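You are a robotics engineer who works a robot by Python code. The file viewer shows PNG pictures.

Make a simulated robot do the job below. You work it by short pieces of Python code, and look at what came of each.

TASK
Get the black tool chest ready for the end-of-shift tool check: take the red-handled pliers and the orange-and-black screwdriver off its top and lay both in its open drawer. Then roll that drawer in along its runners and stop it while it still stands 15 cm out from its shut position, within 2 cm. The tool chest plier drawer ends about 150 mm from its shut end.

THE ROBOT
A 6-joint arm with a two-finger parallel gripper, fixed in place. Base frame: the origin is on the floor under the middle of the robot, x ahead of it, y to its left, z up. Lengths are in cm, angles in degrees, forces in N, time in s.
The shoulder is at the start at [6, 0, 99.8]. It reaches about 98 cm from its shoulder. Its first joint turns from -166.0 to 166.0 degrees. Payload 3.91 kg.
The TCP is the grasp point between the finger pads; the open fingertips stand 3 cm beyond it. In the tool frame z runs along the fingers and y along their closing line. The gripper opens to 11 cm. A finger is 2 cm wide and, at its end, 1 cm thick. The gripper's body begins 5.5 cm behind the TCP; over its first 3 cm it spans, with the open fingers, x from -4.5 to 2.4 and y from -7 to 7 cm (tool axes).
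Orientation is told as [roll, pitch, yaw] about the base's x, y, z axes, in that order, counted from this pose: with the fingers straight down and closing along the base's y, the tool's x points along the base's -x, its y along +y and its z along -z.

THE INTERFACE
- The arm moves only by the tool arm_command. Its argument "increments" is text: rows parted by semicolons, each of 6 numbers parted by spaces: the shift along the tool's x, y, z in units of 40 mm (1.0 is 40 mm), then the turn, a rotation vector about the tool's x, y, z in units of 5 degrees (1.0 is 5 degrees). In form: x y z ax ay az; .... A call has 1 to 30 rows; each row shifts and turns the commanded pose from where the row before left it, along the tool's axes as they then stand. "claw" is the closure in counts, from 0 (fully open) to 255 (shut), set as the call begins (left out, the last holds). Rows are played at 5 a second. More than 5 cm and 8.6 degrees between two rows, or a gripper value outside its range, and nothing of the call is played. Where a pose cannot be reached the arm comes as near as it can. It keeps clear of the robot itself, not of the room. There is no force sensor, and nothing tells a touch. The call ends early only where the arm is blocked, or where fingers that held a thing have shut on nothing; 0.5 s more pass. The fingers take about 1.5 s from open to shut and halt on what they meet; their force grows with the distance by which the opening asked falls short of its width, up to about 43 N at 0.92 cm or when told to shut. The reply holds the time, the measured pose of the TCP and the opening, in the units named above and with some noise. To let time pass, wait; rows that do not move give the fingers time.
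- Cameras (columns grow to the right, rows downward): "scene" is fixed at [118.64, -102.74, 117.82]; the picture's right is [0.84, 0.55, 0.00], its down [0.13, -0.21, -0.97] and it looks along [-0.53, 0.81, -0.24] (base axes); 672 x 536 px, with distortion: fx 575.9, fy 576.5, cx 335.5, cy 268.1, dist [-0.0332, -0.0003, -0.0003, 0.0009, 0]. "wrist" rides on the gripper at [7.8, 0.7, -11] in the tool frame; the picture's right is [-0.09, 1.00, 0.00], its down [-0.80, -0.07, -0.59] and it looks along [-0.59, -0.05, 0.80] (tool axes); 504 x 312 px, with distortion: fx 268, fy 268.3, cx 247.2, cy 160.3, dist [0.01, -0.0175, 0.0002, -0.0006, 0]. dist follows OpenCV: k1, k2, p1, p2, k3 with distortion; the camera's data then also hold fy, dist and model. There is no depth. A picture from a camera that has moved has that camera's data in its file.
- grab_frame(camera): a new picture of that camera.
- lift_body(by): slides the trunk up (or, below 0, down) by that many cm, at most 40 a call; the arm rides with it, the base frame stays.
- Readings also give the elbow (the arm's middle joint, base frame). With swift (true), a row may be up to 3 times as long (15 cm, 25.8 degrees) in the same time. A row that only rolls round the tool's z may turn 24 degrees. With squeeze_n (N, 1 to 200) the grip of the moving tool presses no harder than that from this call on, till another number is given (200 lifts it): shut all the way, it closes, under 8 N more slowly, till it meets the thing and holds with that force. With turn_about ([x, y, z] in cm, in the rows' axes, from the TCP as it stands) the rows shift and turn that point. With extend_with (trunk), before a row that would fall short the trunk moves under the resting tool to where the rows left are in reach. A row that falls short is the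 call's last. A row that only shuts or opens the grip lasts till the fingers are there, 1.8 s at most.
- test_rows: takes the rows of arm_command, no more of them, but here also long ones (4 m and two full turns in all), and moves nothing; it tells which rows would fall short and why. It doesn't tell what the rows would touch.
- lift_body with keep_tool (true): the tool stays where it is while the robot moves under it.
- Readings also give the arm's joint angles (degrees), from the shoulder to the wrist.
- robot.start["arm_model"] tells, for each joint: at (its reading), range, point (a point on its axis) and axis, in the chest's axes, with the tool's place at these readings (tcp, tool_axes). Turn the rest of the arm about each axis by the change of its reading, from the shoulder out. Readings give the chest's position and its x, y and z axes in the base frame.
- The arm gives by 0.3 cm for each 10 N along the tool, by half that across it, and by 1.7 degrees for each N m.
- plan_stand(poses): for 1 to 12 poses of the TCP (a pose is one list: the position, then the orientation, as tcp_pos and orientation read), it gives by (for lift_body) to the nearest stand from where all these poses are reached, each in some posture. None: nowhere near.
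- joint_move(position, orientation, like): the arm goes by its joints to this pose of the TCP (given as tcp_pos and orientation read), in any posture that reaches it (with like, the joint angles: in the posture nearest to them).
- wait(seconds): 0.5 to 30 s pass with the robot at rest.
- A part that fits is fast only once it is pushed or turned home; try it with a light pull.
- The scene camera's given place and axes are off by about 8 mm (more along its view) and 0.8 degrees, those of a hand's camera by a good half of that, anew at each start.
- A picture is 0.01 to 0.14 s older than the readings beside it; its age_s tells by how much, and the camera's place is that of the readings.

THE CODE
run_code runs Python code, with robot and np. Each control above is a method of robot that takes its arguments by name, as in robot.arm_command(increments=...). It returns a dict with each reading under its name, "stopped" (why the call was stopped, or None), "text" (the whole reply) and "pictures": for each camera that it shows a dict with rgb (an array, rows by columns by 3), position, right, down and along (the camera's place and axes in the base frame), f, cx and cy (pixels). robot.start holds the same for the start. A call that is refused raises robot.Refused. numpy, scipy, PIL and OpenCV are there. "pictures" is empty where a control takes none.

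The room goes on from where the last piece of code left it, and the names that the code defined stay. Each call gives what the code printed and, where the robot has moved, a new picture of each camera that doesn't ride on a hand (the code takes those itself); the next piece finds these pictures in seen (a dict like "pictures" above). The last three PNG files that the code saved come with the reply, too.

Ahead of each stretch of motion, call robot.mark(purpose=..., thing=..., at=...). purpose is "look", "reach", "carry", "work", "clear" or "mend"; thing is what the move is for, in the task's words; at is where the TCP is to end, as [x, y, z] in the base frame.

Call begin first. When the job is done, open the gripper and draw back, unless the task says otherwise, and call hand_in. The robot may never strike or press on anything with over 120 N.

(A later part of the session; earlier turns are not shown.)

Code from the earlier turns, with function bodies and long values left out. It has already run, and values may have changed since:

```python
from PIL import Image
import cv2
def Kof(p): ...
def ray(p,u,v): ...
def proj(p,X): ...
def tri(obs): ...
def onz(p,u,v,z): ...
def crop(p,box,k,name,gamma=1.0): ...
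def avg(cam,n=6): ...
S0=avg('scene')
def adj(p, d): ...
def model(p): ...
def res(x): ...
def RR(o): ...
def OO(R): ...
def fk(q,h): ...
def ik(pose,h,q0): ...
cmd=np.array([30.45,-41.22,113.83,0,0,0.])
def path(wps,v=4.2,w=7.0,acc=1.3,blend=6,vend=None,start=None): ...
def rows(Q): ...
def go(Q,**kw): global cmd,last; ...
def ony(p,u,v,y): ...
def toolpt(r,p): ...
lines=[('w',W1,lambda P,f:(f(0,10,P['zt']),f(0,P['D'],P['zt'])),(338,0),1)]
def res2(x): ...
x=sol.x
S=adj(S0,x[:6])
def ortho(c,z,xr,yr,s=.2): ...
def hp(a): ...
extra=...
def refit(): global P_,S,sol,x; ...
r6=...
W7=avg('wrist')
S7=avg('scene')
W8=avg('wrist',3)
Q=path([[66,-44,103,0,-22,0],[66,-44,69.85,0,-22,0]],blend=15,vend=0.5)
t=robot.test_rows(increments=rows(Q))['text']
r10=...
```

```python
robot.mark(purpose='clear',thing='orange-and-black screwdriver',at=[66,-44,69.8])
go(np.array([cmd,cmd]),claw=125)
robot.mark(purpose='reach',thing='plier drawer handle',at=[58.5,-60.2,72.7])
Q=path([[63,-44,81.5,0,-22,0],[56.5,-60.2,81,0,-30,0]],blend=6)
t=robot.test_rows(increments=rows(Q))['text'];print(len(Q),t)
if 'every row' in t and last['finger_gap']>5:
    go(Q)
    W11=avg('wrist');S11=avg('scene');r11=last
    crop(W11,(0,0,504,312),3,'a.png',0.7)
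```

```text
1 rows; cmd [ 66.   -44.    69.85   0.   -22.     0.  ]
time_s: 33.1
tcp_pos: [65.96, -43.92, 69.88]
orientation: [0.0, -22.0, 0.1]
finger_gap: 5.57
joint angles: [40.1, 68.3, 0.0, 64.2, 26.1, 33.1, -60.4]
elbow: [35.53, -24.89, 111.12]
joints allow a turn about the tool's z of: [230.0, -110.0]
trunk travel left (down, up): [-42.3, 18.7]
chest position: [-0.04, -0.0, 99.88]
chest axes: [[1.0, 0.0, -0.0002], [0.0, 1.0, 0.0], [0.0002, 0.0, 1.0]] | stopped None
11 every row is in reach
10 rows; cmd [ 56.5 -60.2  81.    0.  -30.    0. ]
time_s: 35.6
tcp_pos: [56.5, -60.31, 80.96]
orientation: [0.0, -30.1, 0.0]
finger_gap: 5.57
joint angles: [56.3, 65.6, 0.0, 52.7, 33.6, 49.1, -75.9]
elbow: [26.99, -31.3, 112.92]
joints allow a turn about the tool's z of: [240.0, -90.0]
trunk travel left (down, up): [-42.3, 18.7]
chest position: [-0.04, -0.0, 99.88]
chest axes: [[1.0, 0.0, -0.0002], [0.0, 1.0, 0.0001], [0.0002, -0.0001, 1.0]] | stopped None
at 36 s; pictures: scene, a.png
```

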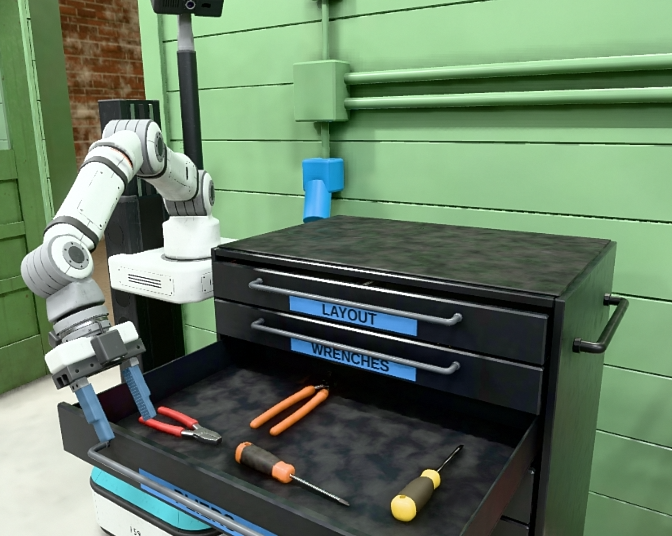

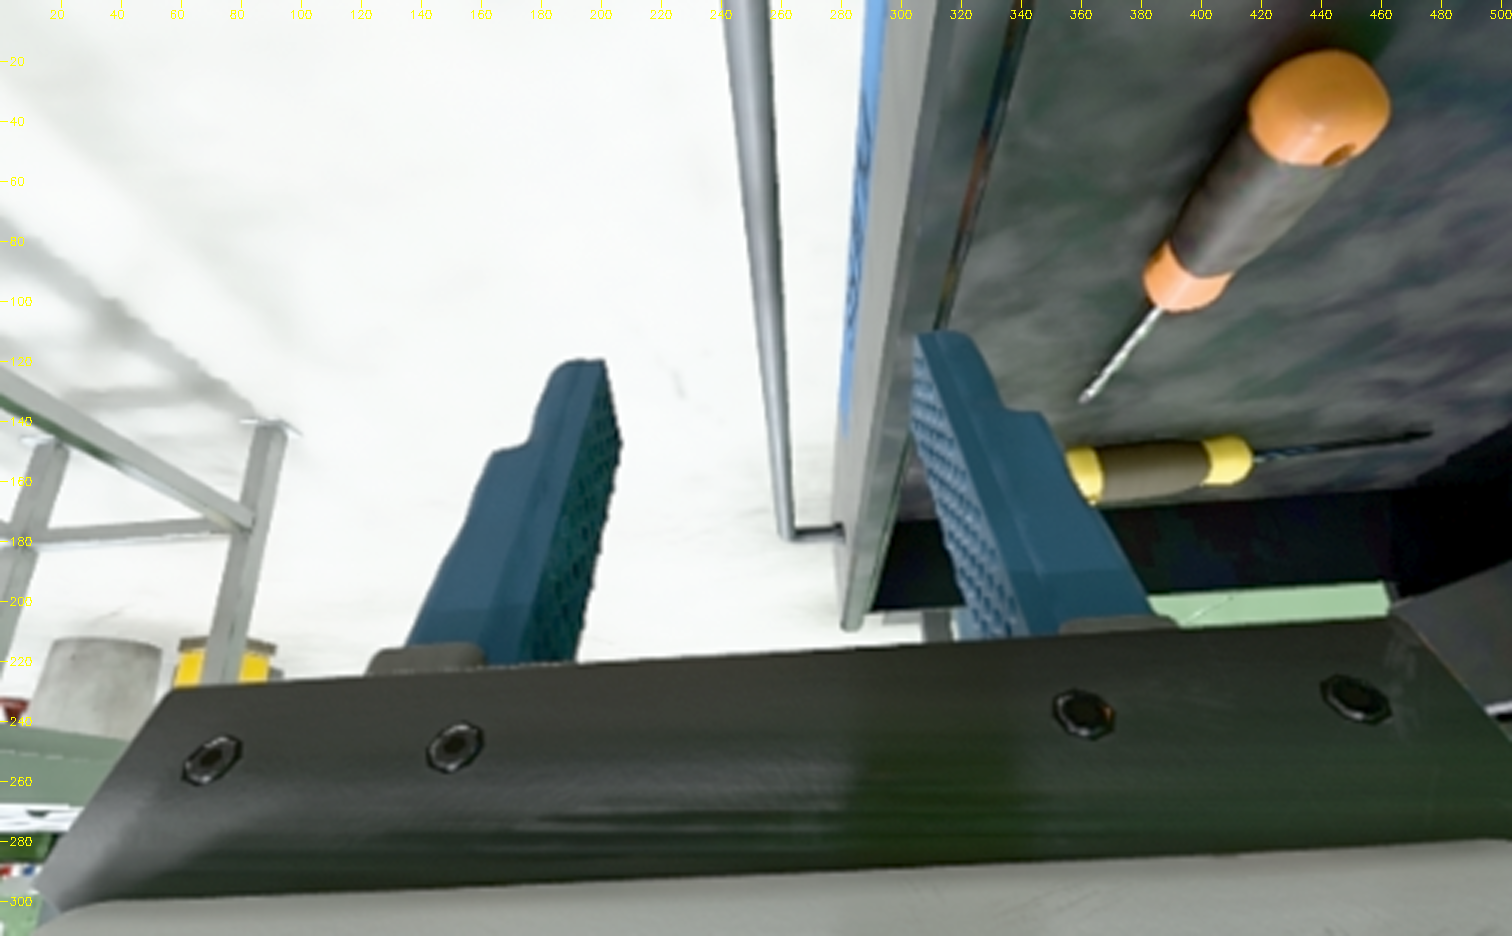

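```python
extra+=[('s',S0,lambda P,f,e:toolpt(r6,[1,3.75,3]),(499,196.8),.8),
        ('s',S0,lambda P,f,e:toolpt(r10,[-1,-2.6,3]),(259.5,476.3),1.0),
        ('w',W11,lambda P,f,e:f(P['W']-P['ins'],P['yf']-P['out'],P['zdt']),(280,210),1)]
lines+=[('w',W11,lambda P,f:(f(0,P['yf']-P['out'],P['zdt']),f(60,P['yf']-P['out'],P['zdt'])),(313.5,1),1.5),
        ('w',W11,lambda P,f:(f(0,P['yf']-P['out'],P['zdb']),f(60,P['yf']-P['out'],P['zdb'])),(287.5,1),1.5)]
refit()
W=adj(W11,x[6:12])
print('front face y',P_['y0']+P_['yf']-P_['out'],'shut face y',P_['y0']+P_['yf'])
for uv in [(240.5,1),(256.5,1),(255.5,100),(262,178),(279,176)]: print(uv,onz(W,*uv,71.1))
# handle bends of the shut drawers and of the open one, on one plane x = const
def onx(p,u,v,X):
    o,d=ray(p,u,v);return (o+d*(X-o[0])/d[0]).round(2)
Xh=x[26:].reshape(-1,3)[3,0]
print([onx(S,u,v,Xh) for u,v in [(251,284.5),(253.3,324.3),(90.5,452)]])
print(onz(W,313.5,1,73.5),onz(W,287.5,1,65.3))
crop(S11,(40,360,300,536),5,'a.png',0.7)
```

```text
[ 0.33  0.76  2.09 -0.04 -0.61  0.65  0.07 -0.19  0.12  0.15 -0.21 -0.34] [('x0', 31.9, 0.21), ('y0', -18.5, 0.24), ('yaw', 0.12, 0.12), ('W', 69.92, 0.23), ('D', 47.68, 0.19), ('zt', 91.95, 0.15), ('ins', 1.94, 0.09), ('yf', -1.64, 0.16), ('zl', 89.56, 0.15), ('zw', 81.59, 0.17), ('zb', 74.11, 0.19), ('out', 36.29, 0.17), ('zdt', 73.6, 0.19), ('zdb', 65.23, 0.23)] [[ 56.58 -35.06  66.76]
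 [ 61.04 -35.11  66.73]
 [ 46.91 -56.95  71.14]
 [ 47.31 -59.66  71.02]
 [ 40.67  16.47  93.19]
 [ 48.8   22.15  93.38]
 [ 50.79  24.91  93.56]] 2.0868750373644005 18.2977998935372
front face y -56.42382372278791 shut face y -20.13413895471823
(240.5, 1) [ 55.21 -60.15  71.1 ]
(256.5, 1) [ 55.31 -59.19  71.1 ]
(255.5, 100) [ 65.15 -59.75  71.1 ]
(262, 178) [ 86.96 -59.73  71.1 ]
(279, 176) [ 86.5  -56.89  71.1 ]
[array([ 47.31, -23.63,  87.42]), array([ 47.31, -23.57,  79.54]), array([ 47.31, -59.71,  71.04])]
[ 53.88 -56.32  73.5 ] [ 59.78 -56.49  65.3 ]
at 36 s; pictures: a.png
```

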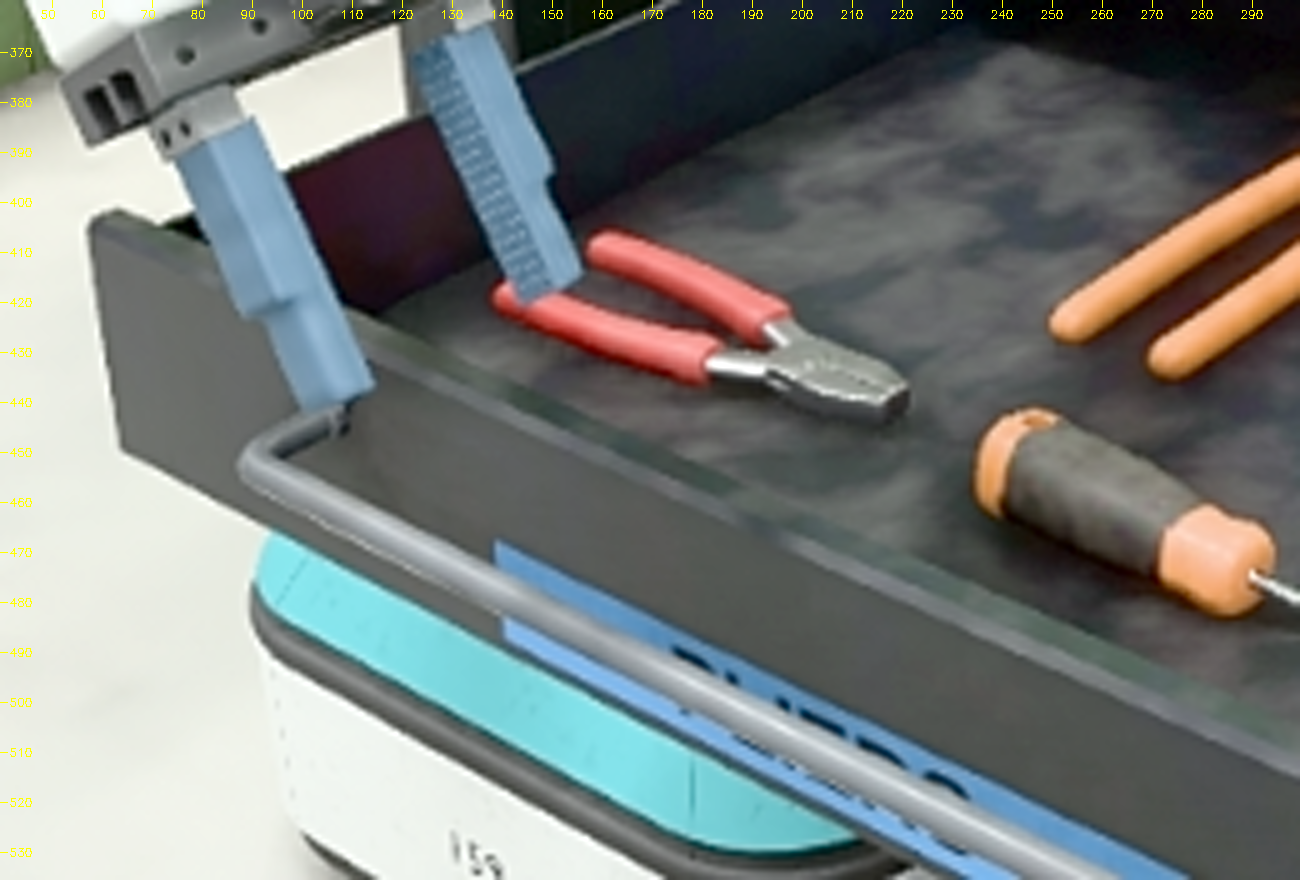

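```python
robot.mark(purpose='reach',thing='plier drawer handle',at=[59.5,-59.85,72.6])
Q=path([[59.5,-59.85,72.6,0,-30,0]],acc=0.5,vend=0.5)
t=robot.test_rows(increments=rows(Q))['text'];print(len(Q),t)
if 'every row' in t:
    go(Q,claw=197)
    W12=avg('wrist');S12=avg('scene');r12=last
    crop(W12,(0,0,504,312),2,'a.png',0.7);crop(S12,(40,360,300,536),4,'b.png',0.7)
```

```text
9 every row is in reach
8 rows; cmd [ 59.5  -59.85  72.6    0.   -30.     0.  ]
time_s: 37.6
tcp_pos: [59.54, -59.87, 72.51]
orientation: [0.0, -30.1, 0.0]
finger_gap: 2.55
joint angles: [54.1, 76.8, 0.0, 42.8, 33.8, 47.0, -74.7]
elbow: [29.2, -32.37, 105.6]
joints allow a turn about the tool's z of: [240.0, -90.0]
trunk travel left (down, up): [-42.3, 18.7]
chest position: [-0.05, 0.01, 99.88]
chest axes: [[1.0, 0.0, -0.0001], [0.0, 1.0, 0.0], [0.0001, 0.0, 1.0]] | stopped None
at 38 s; pictures: scene, a.png, b.png
```

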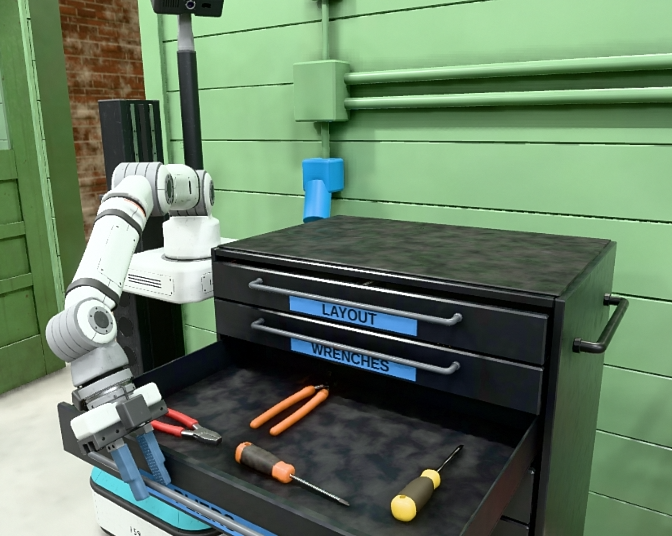

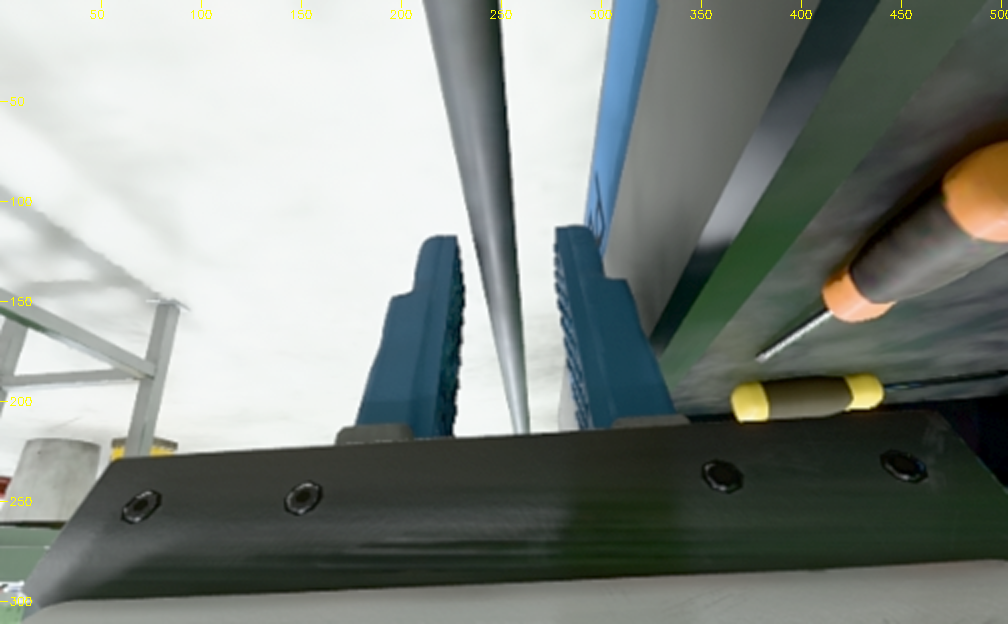

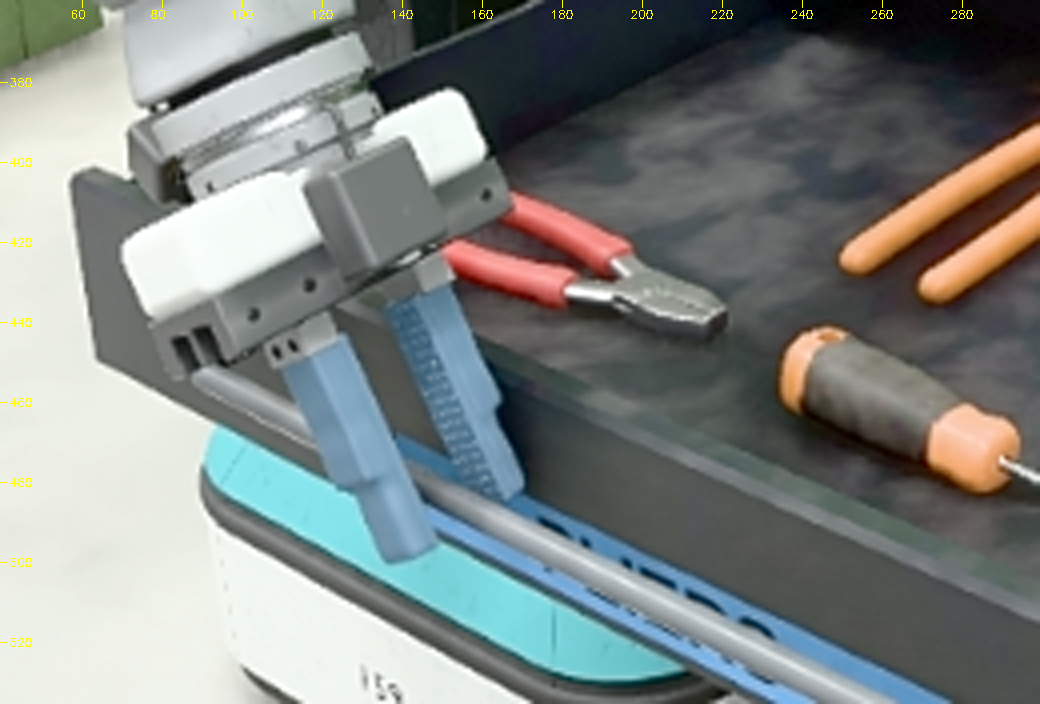

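```python
print([ik(np.array([59.5,y,72.6,0,-30,0.]),99.85,last['joint angles']) for y in (-50,-38.6)])
go(np.array([cmd,cmd]),claw=255,squeeze_n=30)
rg=last;Sg=avg('scene')
robot.mark(purpose='work',thing='plier drawer',at=[59.5,-38.65,72.6])
go(path([[59.5,-58.65,72.6,0,-30,0]],acc=0.35))
S13=avg('scene');r13=last
def ycen(p,z=67.7):
    im=p['rgb'].astype(float);m=(im[...,0]>170)&(im[...,1]>150)&(im[...,2]<130)&(im[...,1]>.83*im[...,0])&(im[...,1]<im[...,0]);m[:400]=0;m[:,:370]=0;m[:,540:]=0
    n,l,st,c=cv2.connectedComponentsWithStats(m.astype(np.uint8));i=1+np.argmax(st[1:,4]);return onz(S,*c[i],z)
print(ycen(S0),ycen(Sg),ycen(S13))
```

```text
[(array([ 49.1,  63.8,   0. ,  71.9,  45.5,  32. , -85.8]), 0.0), (array([  41.7,   55.2,    0. ,   92.5,   66.1,   21.4, -102.2]), 0.0)]
1 rows; cmd [ 59.5  -59.85  72.6    0.   -30.     0.  ]
time_s: 39.7
tcp_pos: [59.56, -59.92, 72.49]
orientation: [0.0, -30.1, 0.0]
finger_gap: 0.98
joint angles: [54.1, 76.8, 0.0, 42.8, 33.8, 47.0, -74.6]
elbow: [29.2, -32.37, 105.6]
joints allow a turn about the tool's z of: [240.0, -90.0]
trunk travel left (down, up): [-42.3, 18.7]
chest position: [-0.03, -0.02, 99.88]
chest axes: [[1.0, 0.0, -0.0003], [0.0, 1.0, 0.0003], [0.0003, -0.0003, 1.0]] | stopped None
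4 rows; cmd [ 59.5  -58.65  72.6    0.   -30.     0.  ]
time_s: 40.9
tcp_pos: [59.65, -58.64, 72.39]
orientation: [-0.1, -30.1, 0.0]
finger_gap: 0.98
joint angles: [53.6, 74.7, 0.0, 47.4, 35.1, 44.5, -76.1]
elbow: [29.36, -31.98, 106.72]
joints allow a turn about the tool's z of: [240.0, -90.0]
trunk travel left (down, up): [-42.3, 18.7]
chest position: [-0.04, -0.03, 99.89]
chest axes: [[1.0, 0.0, -0.0002], [0.0, 1.0, 0.0004], [0.0002, -0.0004, 1.0]] | stopped None
[ 89.34 -43.06  67.7 ] [ 89.32 -42.9   67.7 ] [ 89.27 -41.82  67.7 ]
at 41 s; pictures: scene
```

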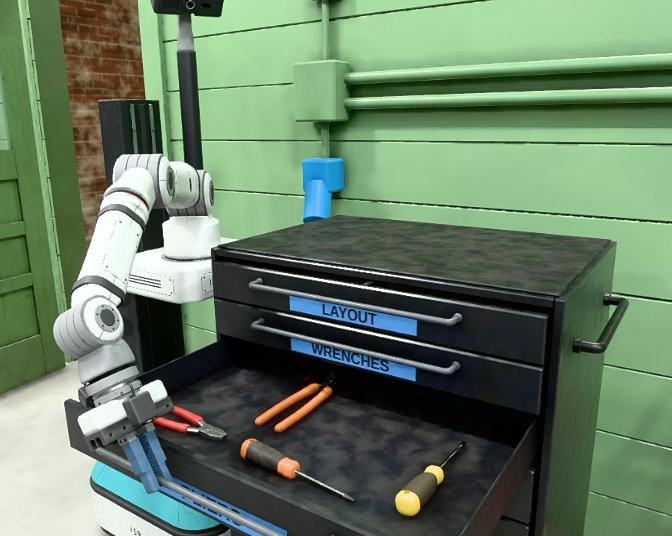

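```python
Q=path([[59.5,-38.7,72.6,0,-30,0]],v=1.6,w=3,acc=0.3)
t=robot.test_rows(increments=rows(Q))['text'];print(len(Q),t)
if 'every row' in t:
    go(Q)
    W14=avg('wrist');S14=avg('scene');r14=last
    print(ycen(S14))
    crop(W14,(0,0,504,312),2,'a.png',0.7);crop(S14,(130,300,350,460),6,'b.png',0.6);crop(S14,(360,350,580,536),6,'c.png',0.6)
```

```text
18 every row is in reach
17 rows; cmd [ 59.5 -38.7  72.6   0.  -30.    0. ]
time_s: 44.6
tcp_pos: [59.61, -38.87, 72.53]
orientation: [-0.1, -30.1, -0.1]
finger_gap: 0.98
joint angles: [41.9, 55.3, 0.0, 92.3, 66.1, 21.4, -102.3]
elbow: [31.93, -23.25, 119.57]
joints allow a turn about the tool's z of: [270.0, -70.0]
trunk travel left (down, up): [-42.3, 18.7]
chest position: [-0.02, -0.03, 99.88]
chest axes: [[1.0, 0.0, -0.0004], [0.0, 1.0, 0.0004], [0.0004, -0.0004, 1.0]] | stopped None
[ 89.23 -21.85  67.7 ]
at 45 s; pictures: scene, a.png, b.png, c.png
```

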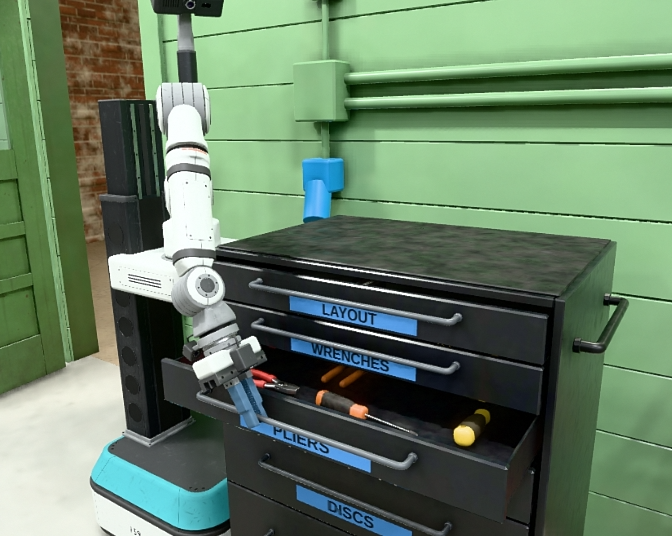

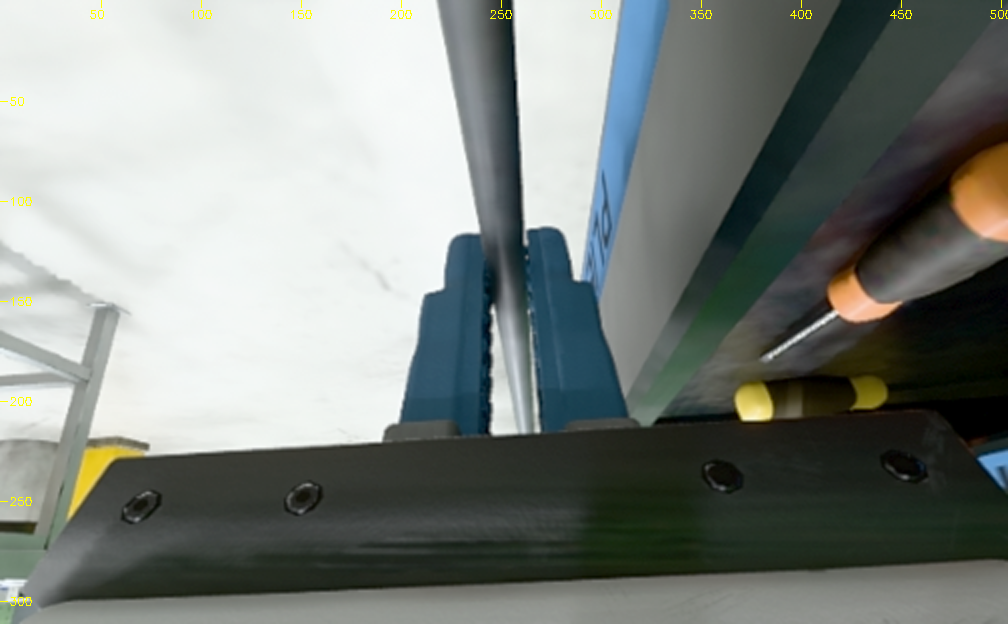

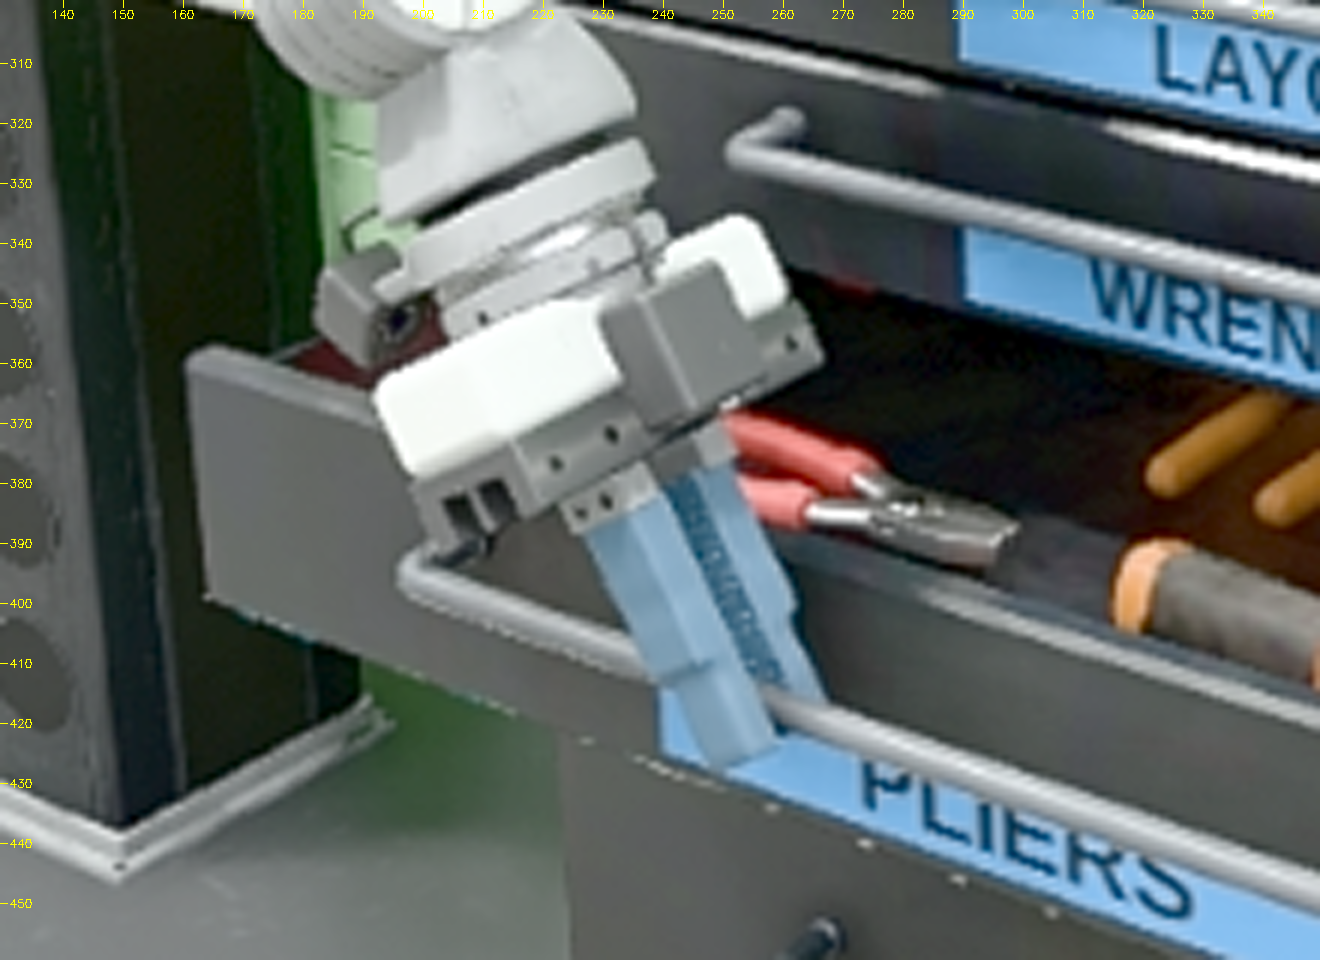

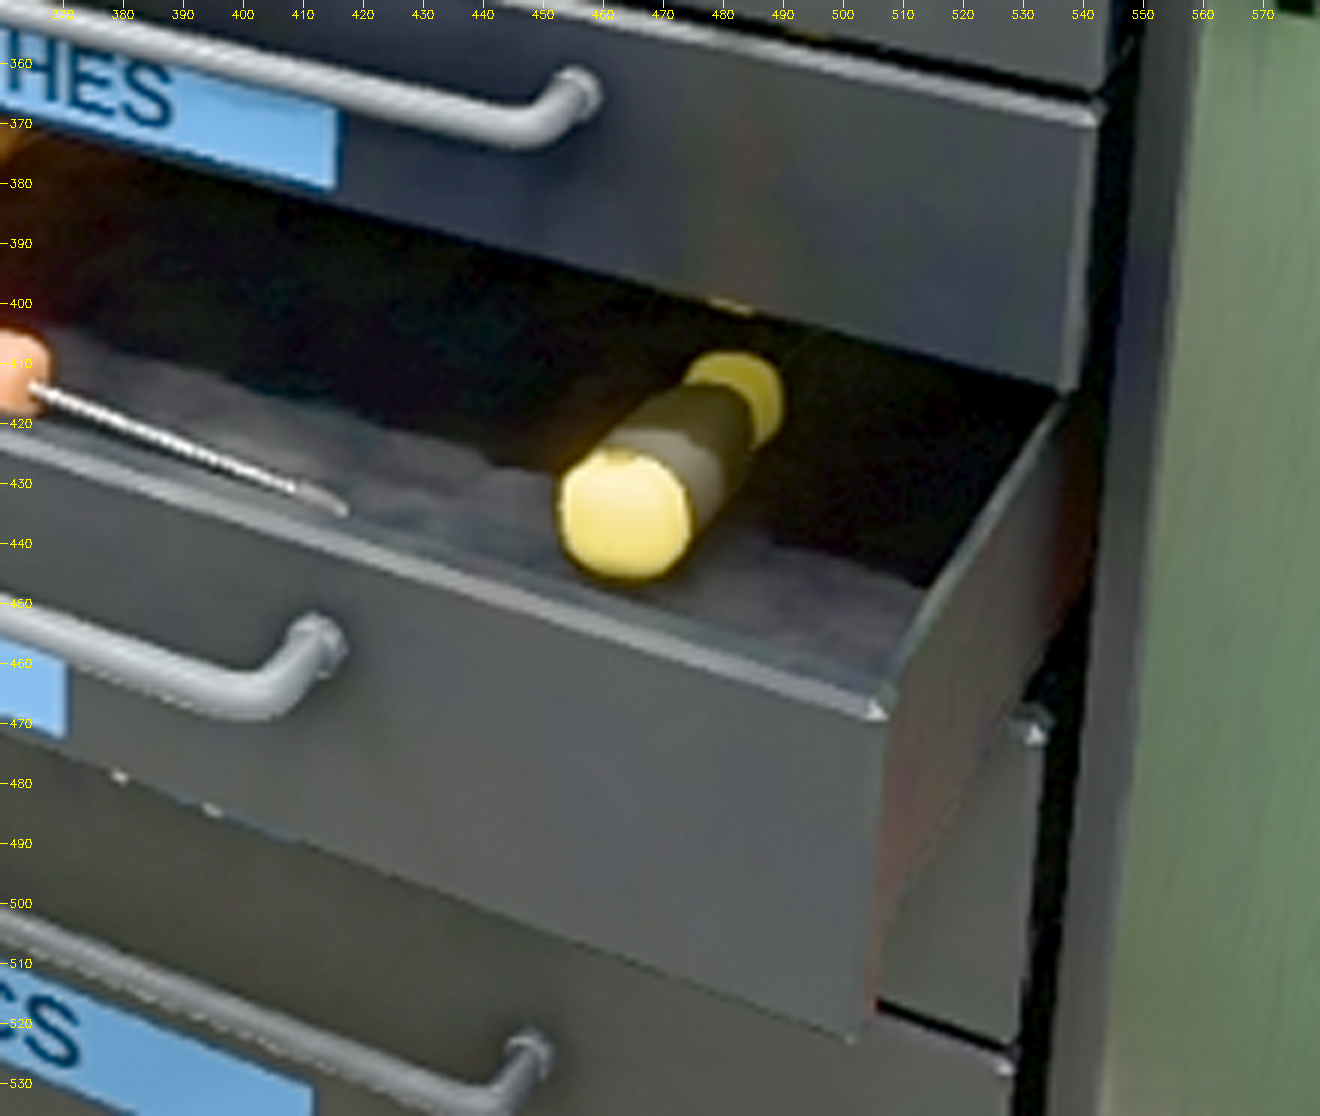

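```python
print('right corners',[onx(S,u,v,99.9) for u,v in [(541.5,368.5),(532,471.5),(527,527),(506,468.5),(501.5,523)]])
print('left corners',[onx(S,u,v,33.85) for u,v in [(214.5,298.5),(161,360),(164.5,399)]])
print('handle bends',[onx(S,u,v,Xh) for u,v in [(253.3,324.3),(198.5,395.5)]])
print('by height',onz(S,506,468.5,73.5),onz(S,161,360,73.5))
```

```text
right corners [array([ 99.9 , -20.38,  81.58]), array([ 99.9 , -20.78,  64.74]), array([ 99.9 , -20.81,  54.79]), array([ 99.9 , -35.25,  73.39]), array([ 99.9 , -35.44,  65.31])]
left corners [array([ 33.85, -20.2 ,  81.62]), array([ 33.85, -35.13,  73.37]), array([ 33.85, -35.22,  65.27])]
handle bends [array([ 47.31, -23.57,  79.54]), array([ 47.31, -38.52,  71.05])]
by height [ 99.94 -35.41  73.5 ] [ 34.11 -35.34  73.5 ]
at 45 s; pictures: none, as the robot has not moved
```

```python
robot.mark(purpose='clear',thing='plier drawer',at=[46,-45,98])
go(np.array([cmd,cmd]),claw=199)
if last['finger_gap']>2:
    go(path([[56.3,-38.85,80.5,0,-30,0]],acc=1.0,vend=3))
    go(path([[46,-45,98,0,-10,0]],acc=3,vend=1),claw=0)
S15=avg('scene');W15=avg('wrist')
print(ycen(S14),ycen(S15))
crop(S15,(140,300,580,536),3,'a.png',0.6);crop(W15,(0,0,504,312),2,'b.png',0.7)
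```

```text
1 rows; cmd [ 59.5 -38.7  72.6   0.  -30.    0. ]
time_s: 46.1
tcp_pos: [59.56, -38.8, 72.71]
orientation: [0.0, -30.1, -0.1]
finger_gap: 2.38
joint angles: [41.8, 55.1, 0.0, 92.4, 65.9, 21.4, -102.0]
elbow: [32.21, -23.41, 119.69]
joints allow a turn about the tool's z of: [270.0, -70.0]
trunk travel left (down, up): [-42.3, 18.7]
chest position: [-0.04, 0.01, 99.88]
chest axes: [[1.0, 0.0, -0.0002], [0.0, 1.0, 0.0], [0.0002, 0.0, 1.0]] | stopped None
5 rows; cmd [ 56.3  -38.85  80.5    0.   -30.     0.  ]
time_s: 47.5
tcp_pos: [56.25, -38.89, 80.41]
orientation: [-0.1, -30.1, -0.1]
finger_gap: 2.38
joint angles: [44.1, 44.5, 0.0, 99.1, 57.2, 24.4, -94.7]
elbow: [28.04, -21.58, 125.6]
joints allow a turn about the tool's z of: [260.0, -80.0]
trunk travel left (down, up): [-42.3, 18.7]
chest position: [-0.06, 0.01, 99.88]
chest axes: [[1.0, 0.0, 0.0], [0.0, 1.0, 0.0], [0.0, 0.0, 1.0]] | stopped None
8 rows; cmd [ 46. -45.  98.   0. -10.   0.]
time_s: 49.5
tcp_pos: [45.93, -45.08, 97.91]
orientation: [-0.1, -10.2, -0.2]
finger_gap: 10.98
joint angles: [51.0, 30.4, 0.0, 87.9, 9.4, 55.5, -55.7]
elbow: [20.75, -18.23, 132.63]
joints allow a turn about the tool's z of: [220.0, -110.0]
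trunk travel left (down, up): [-42.3, 18.7]
chest position: [-0.07, -0.0, 99.88]
chest axes: [[1.0, 0.0, 0.0001], [0.0, 1.0, 0.0001], [-0.0001, -0.0001, 1.0]] | stopped None
[ 89.23 -21.85  67.7 ] [ 89.23 -21.81  67.7 ]
at 50 s; pictures: scene, a.png, b.png
```

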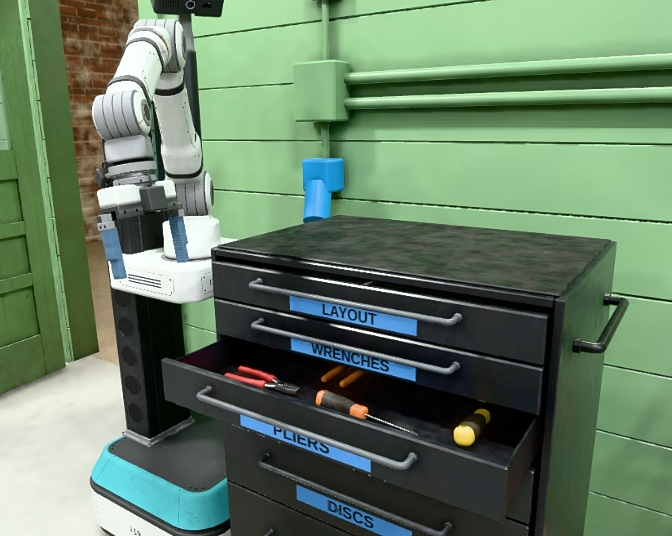

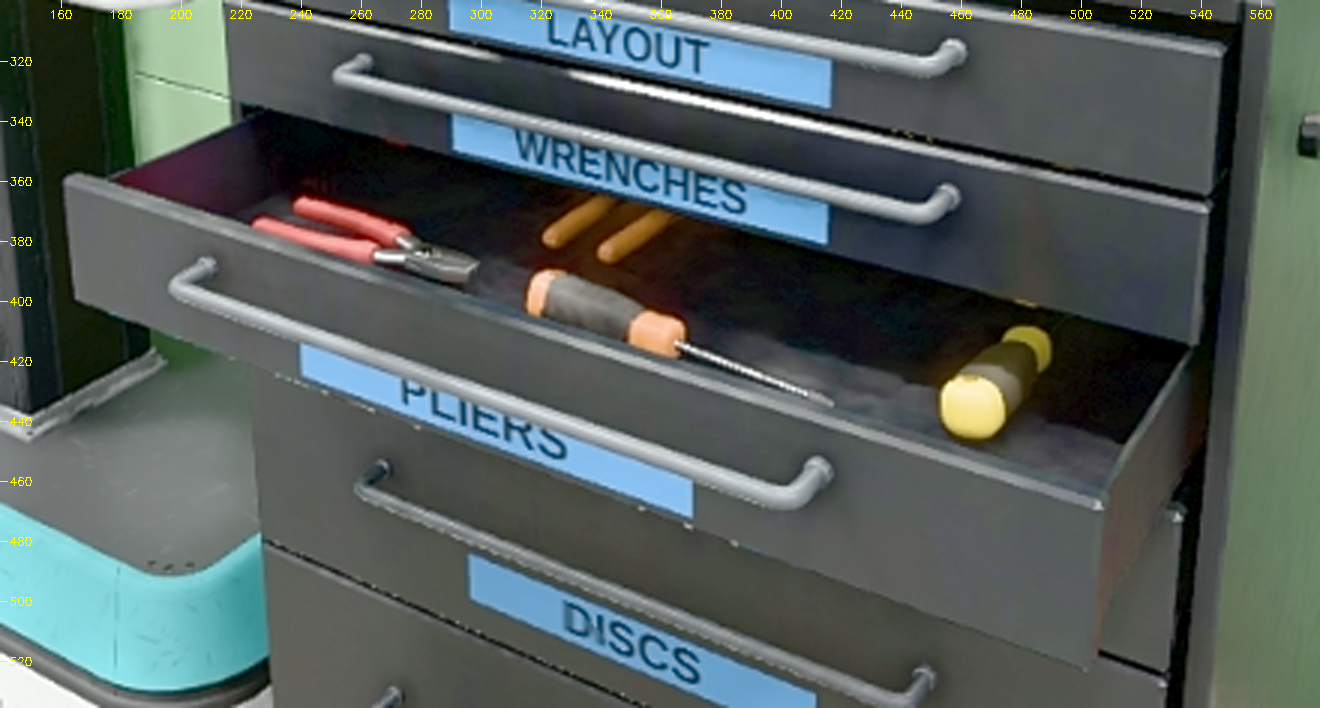

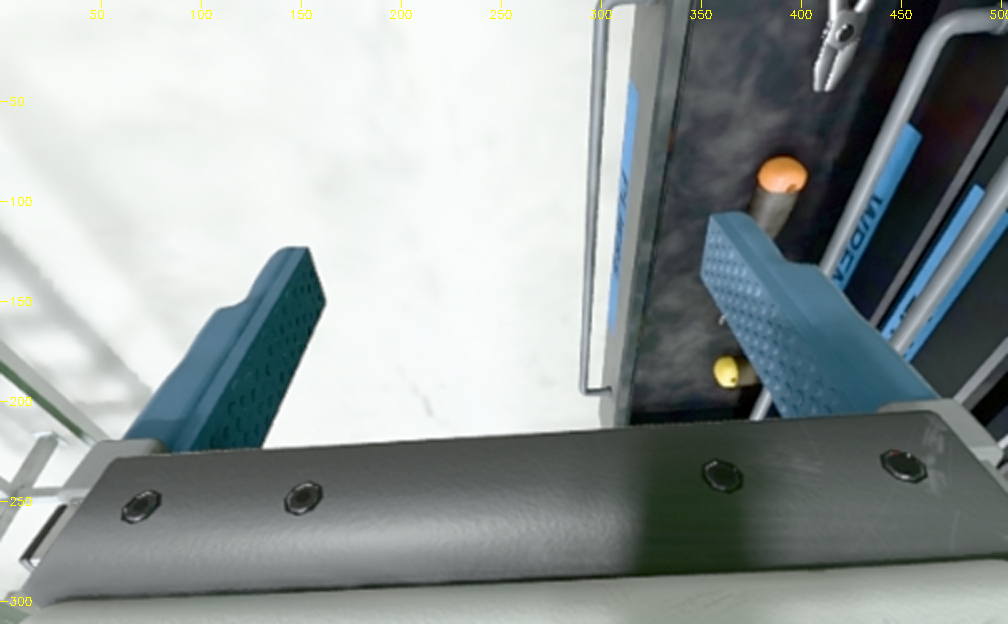

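Request:
hand_in()

```text
Handed in.
```

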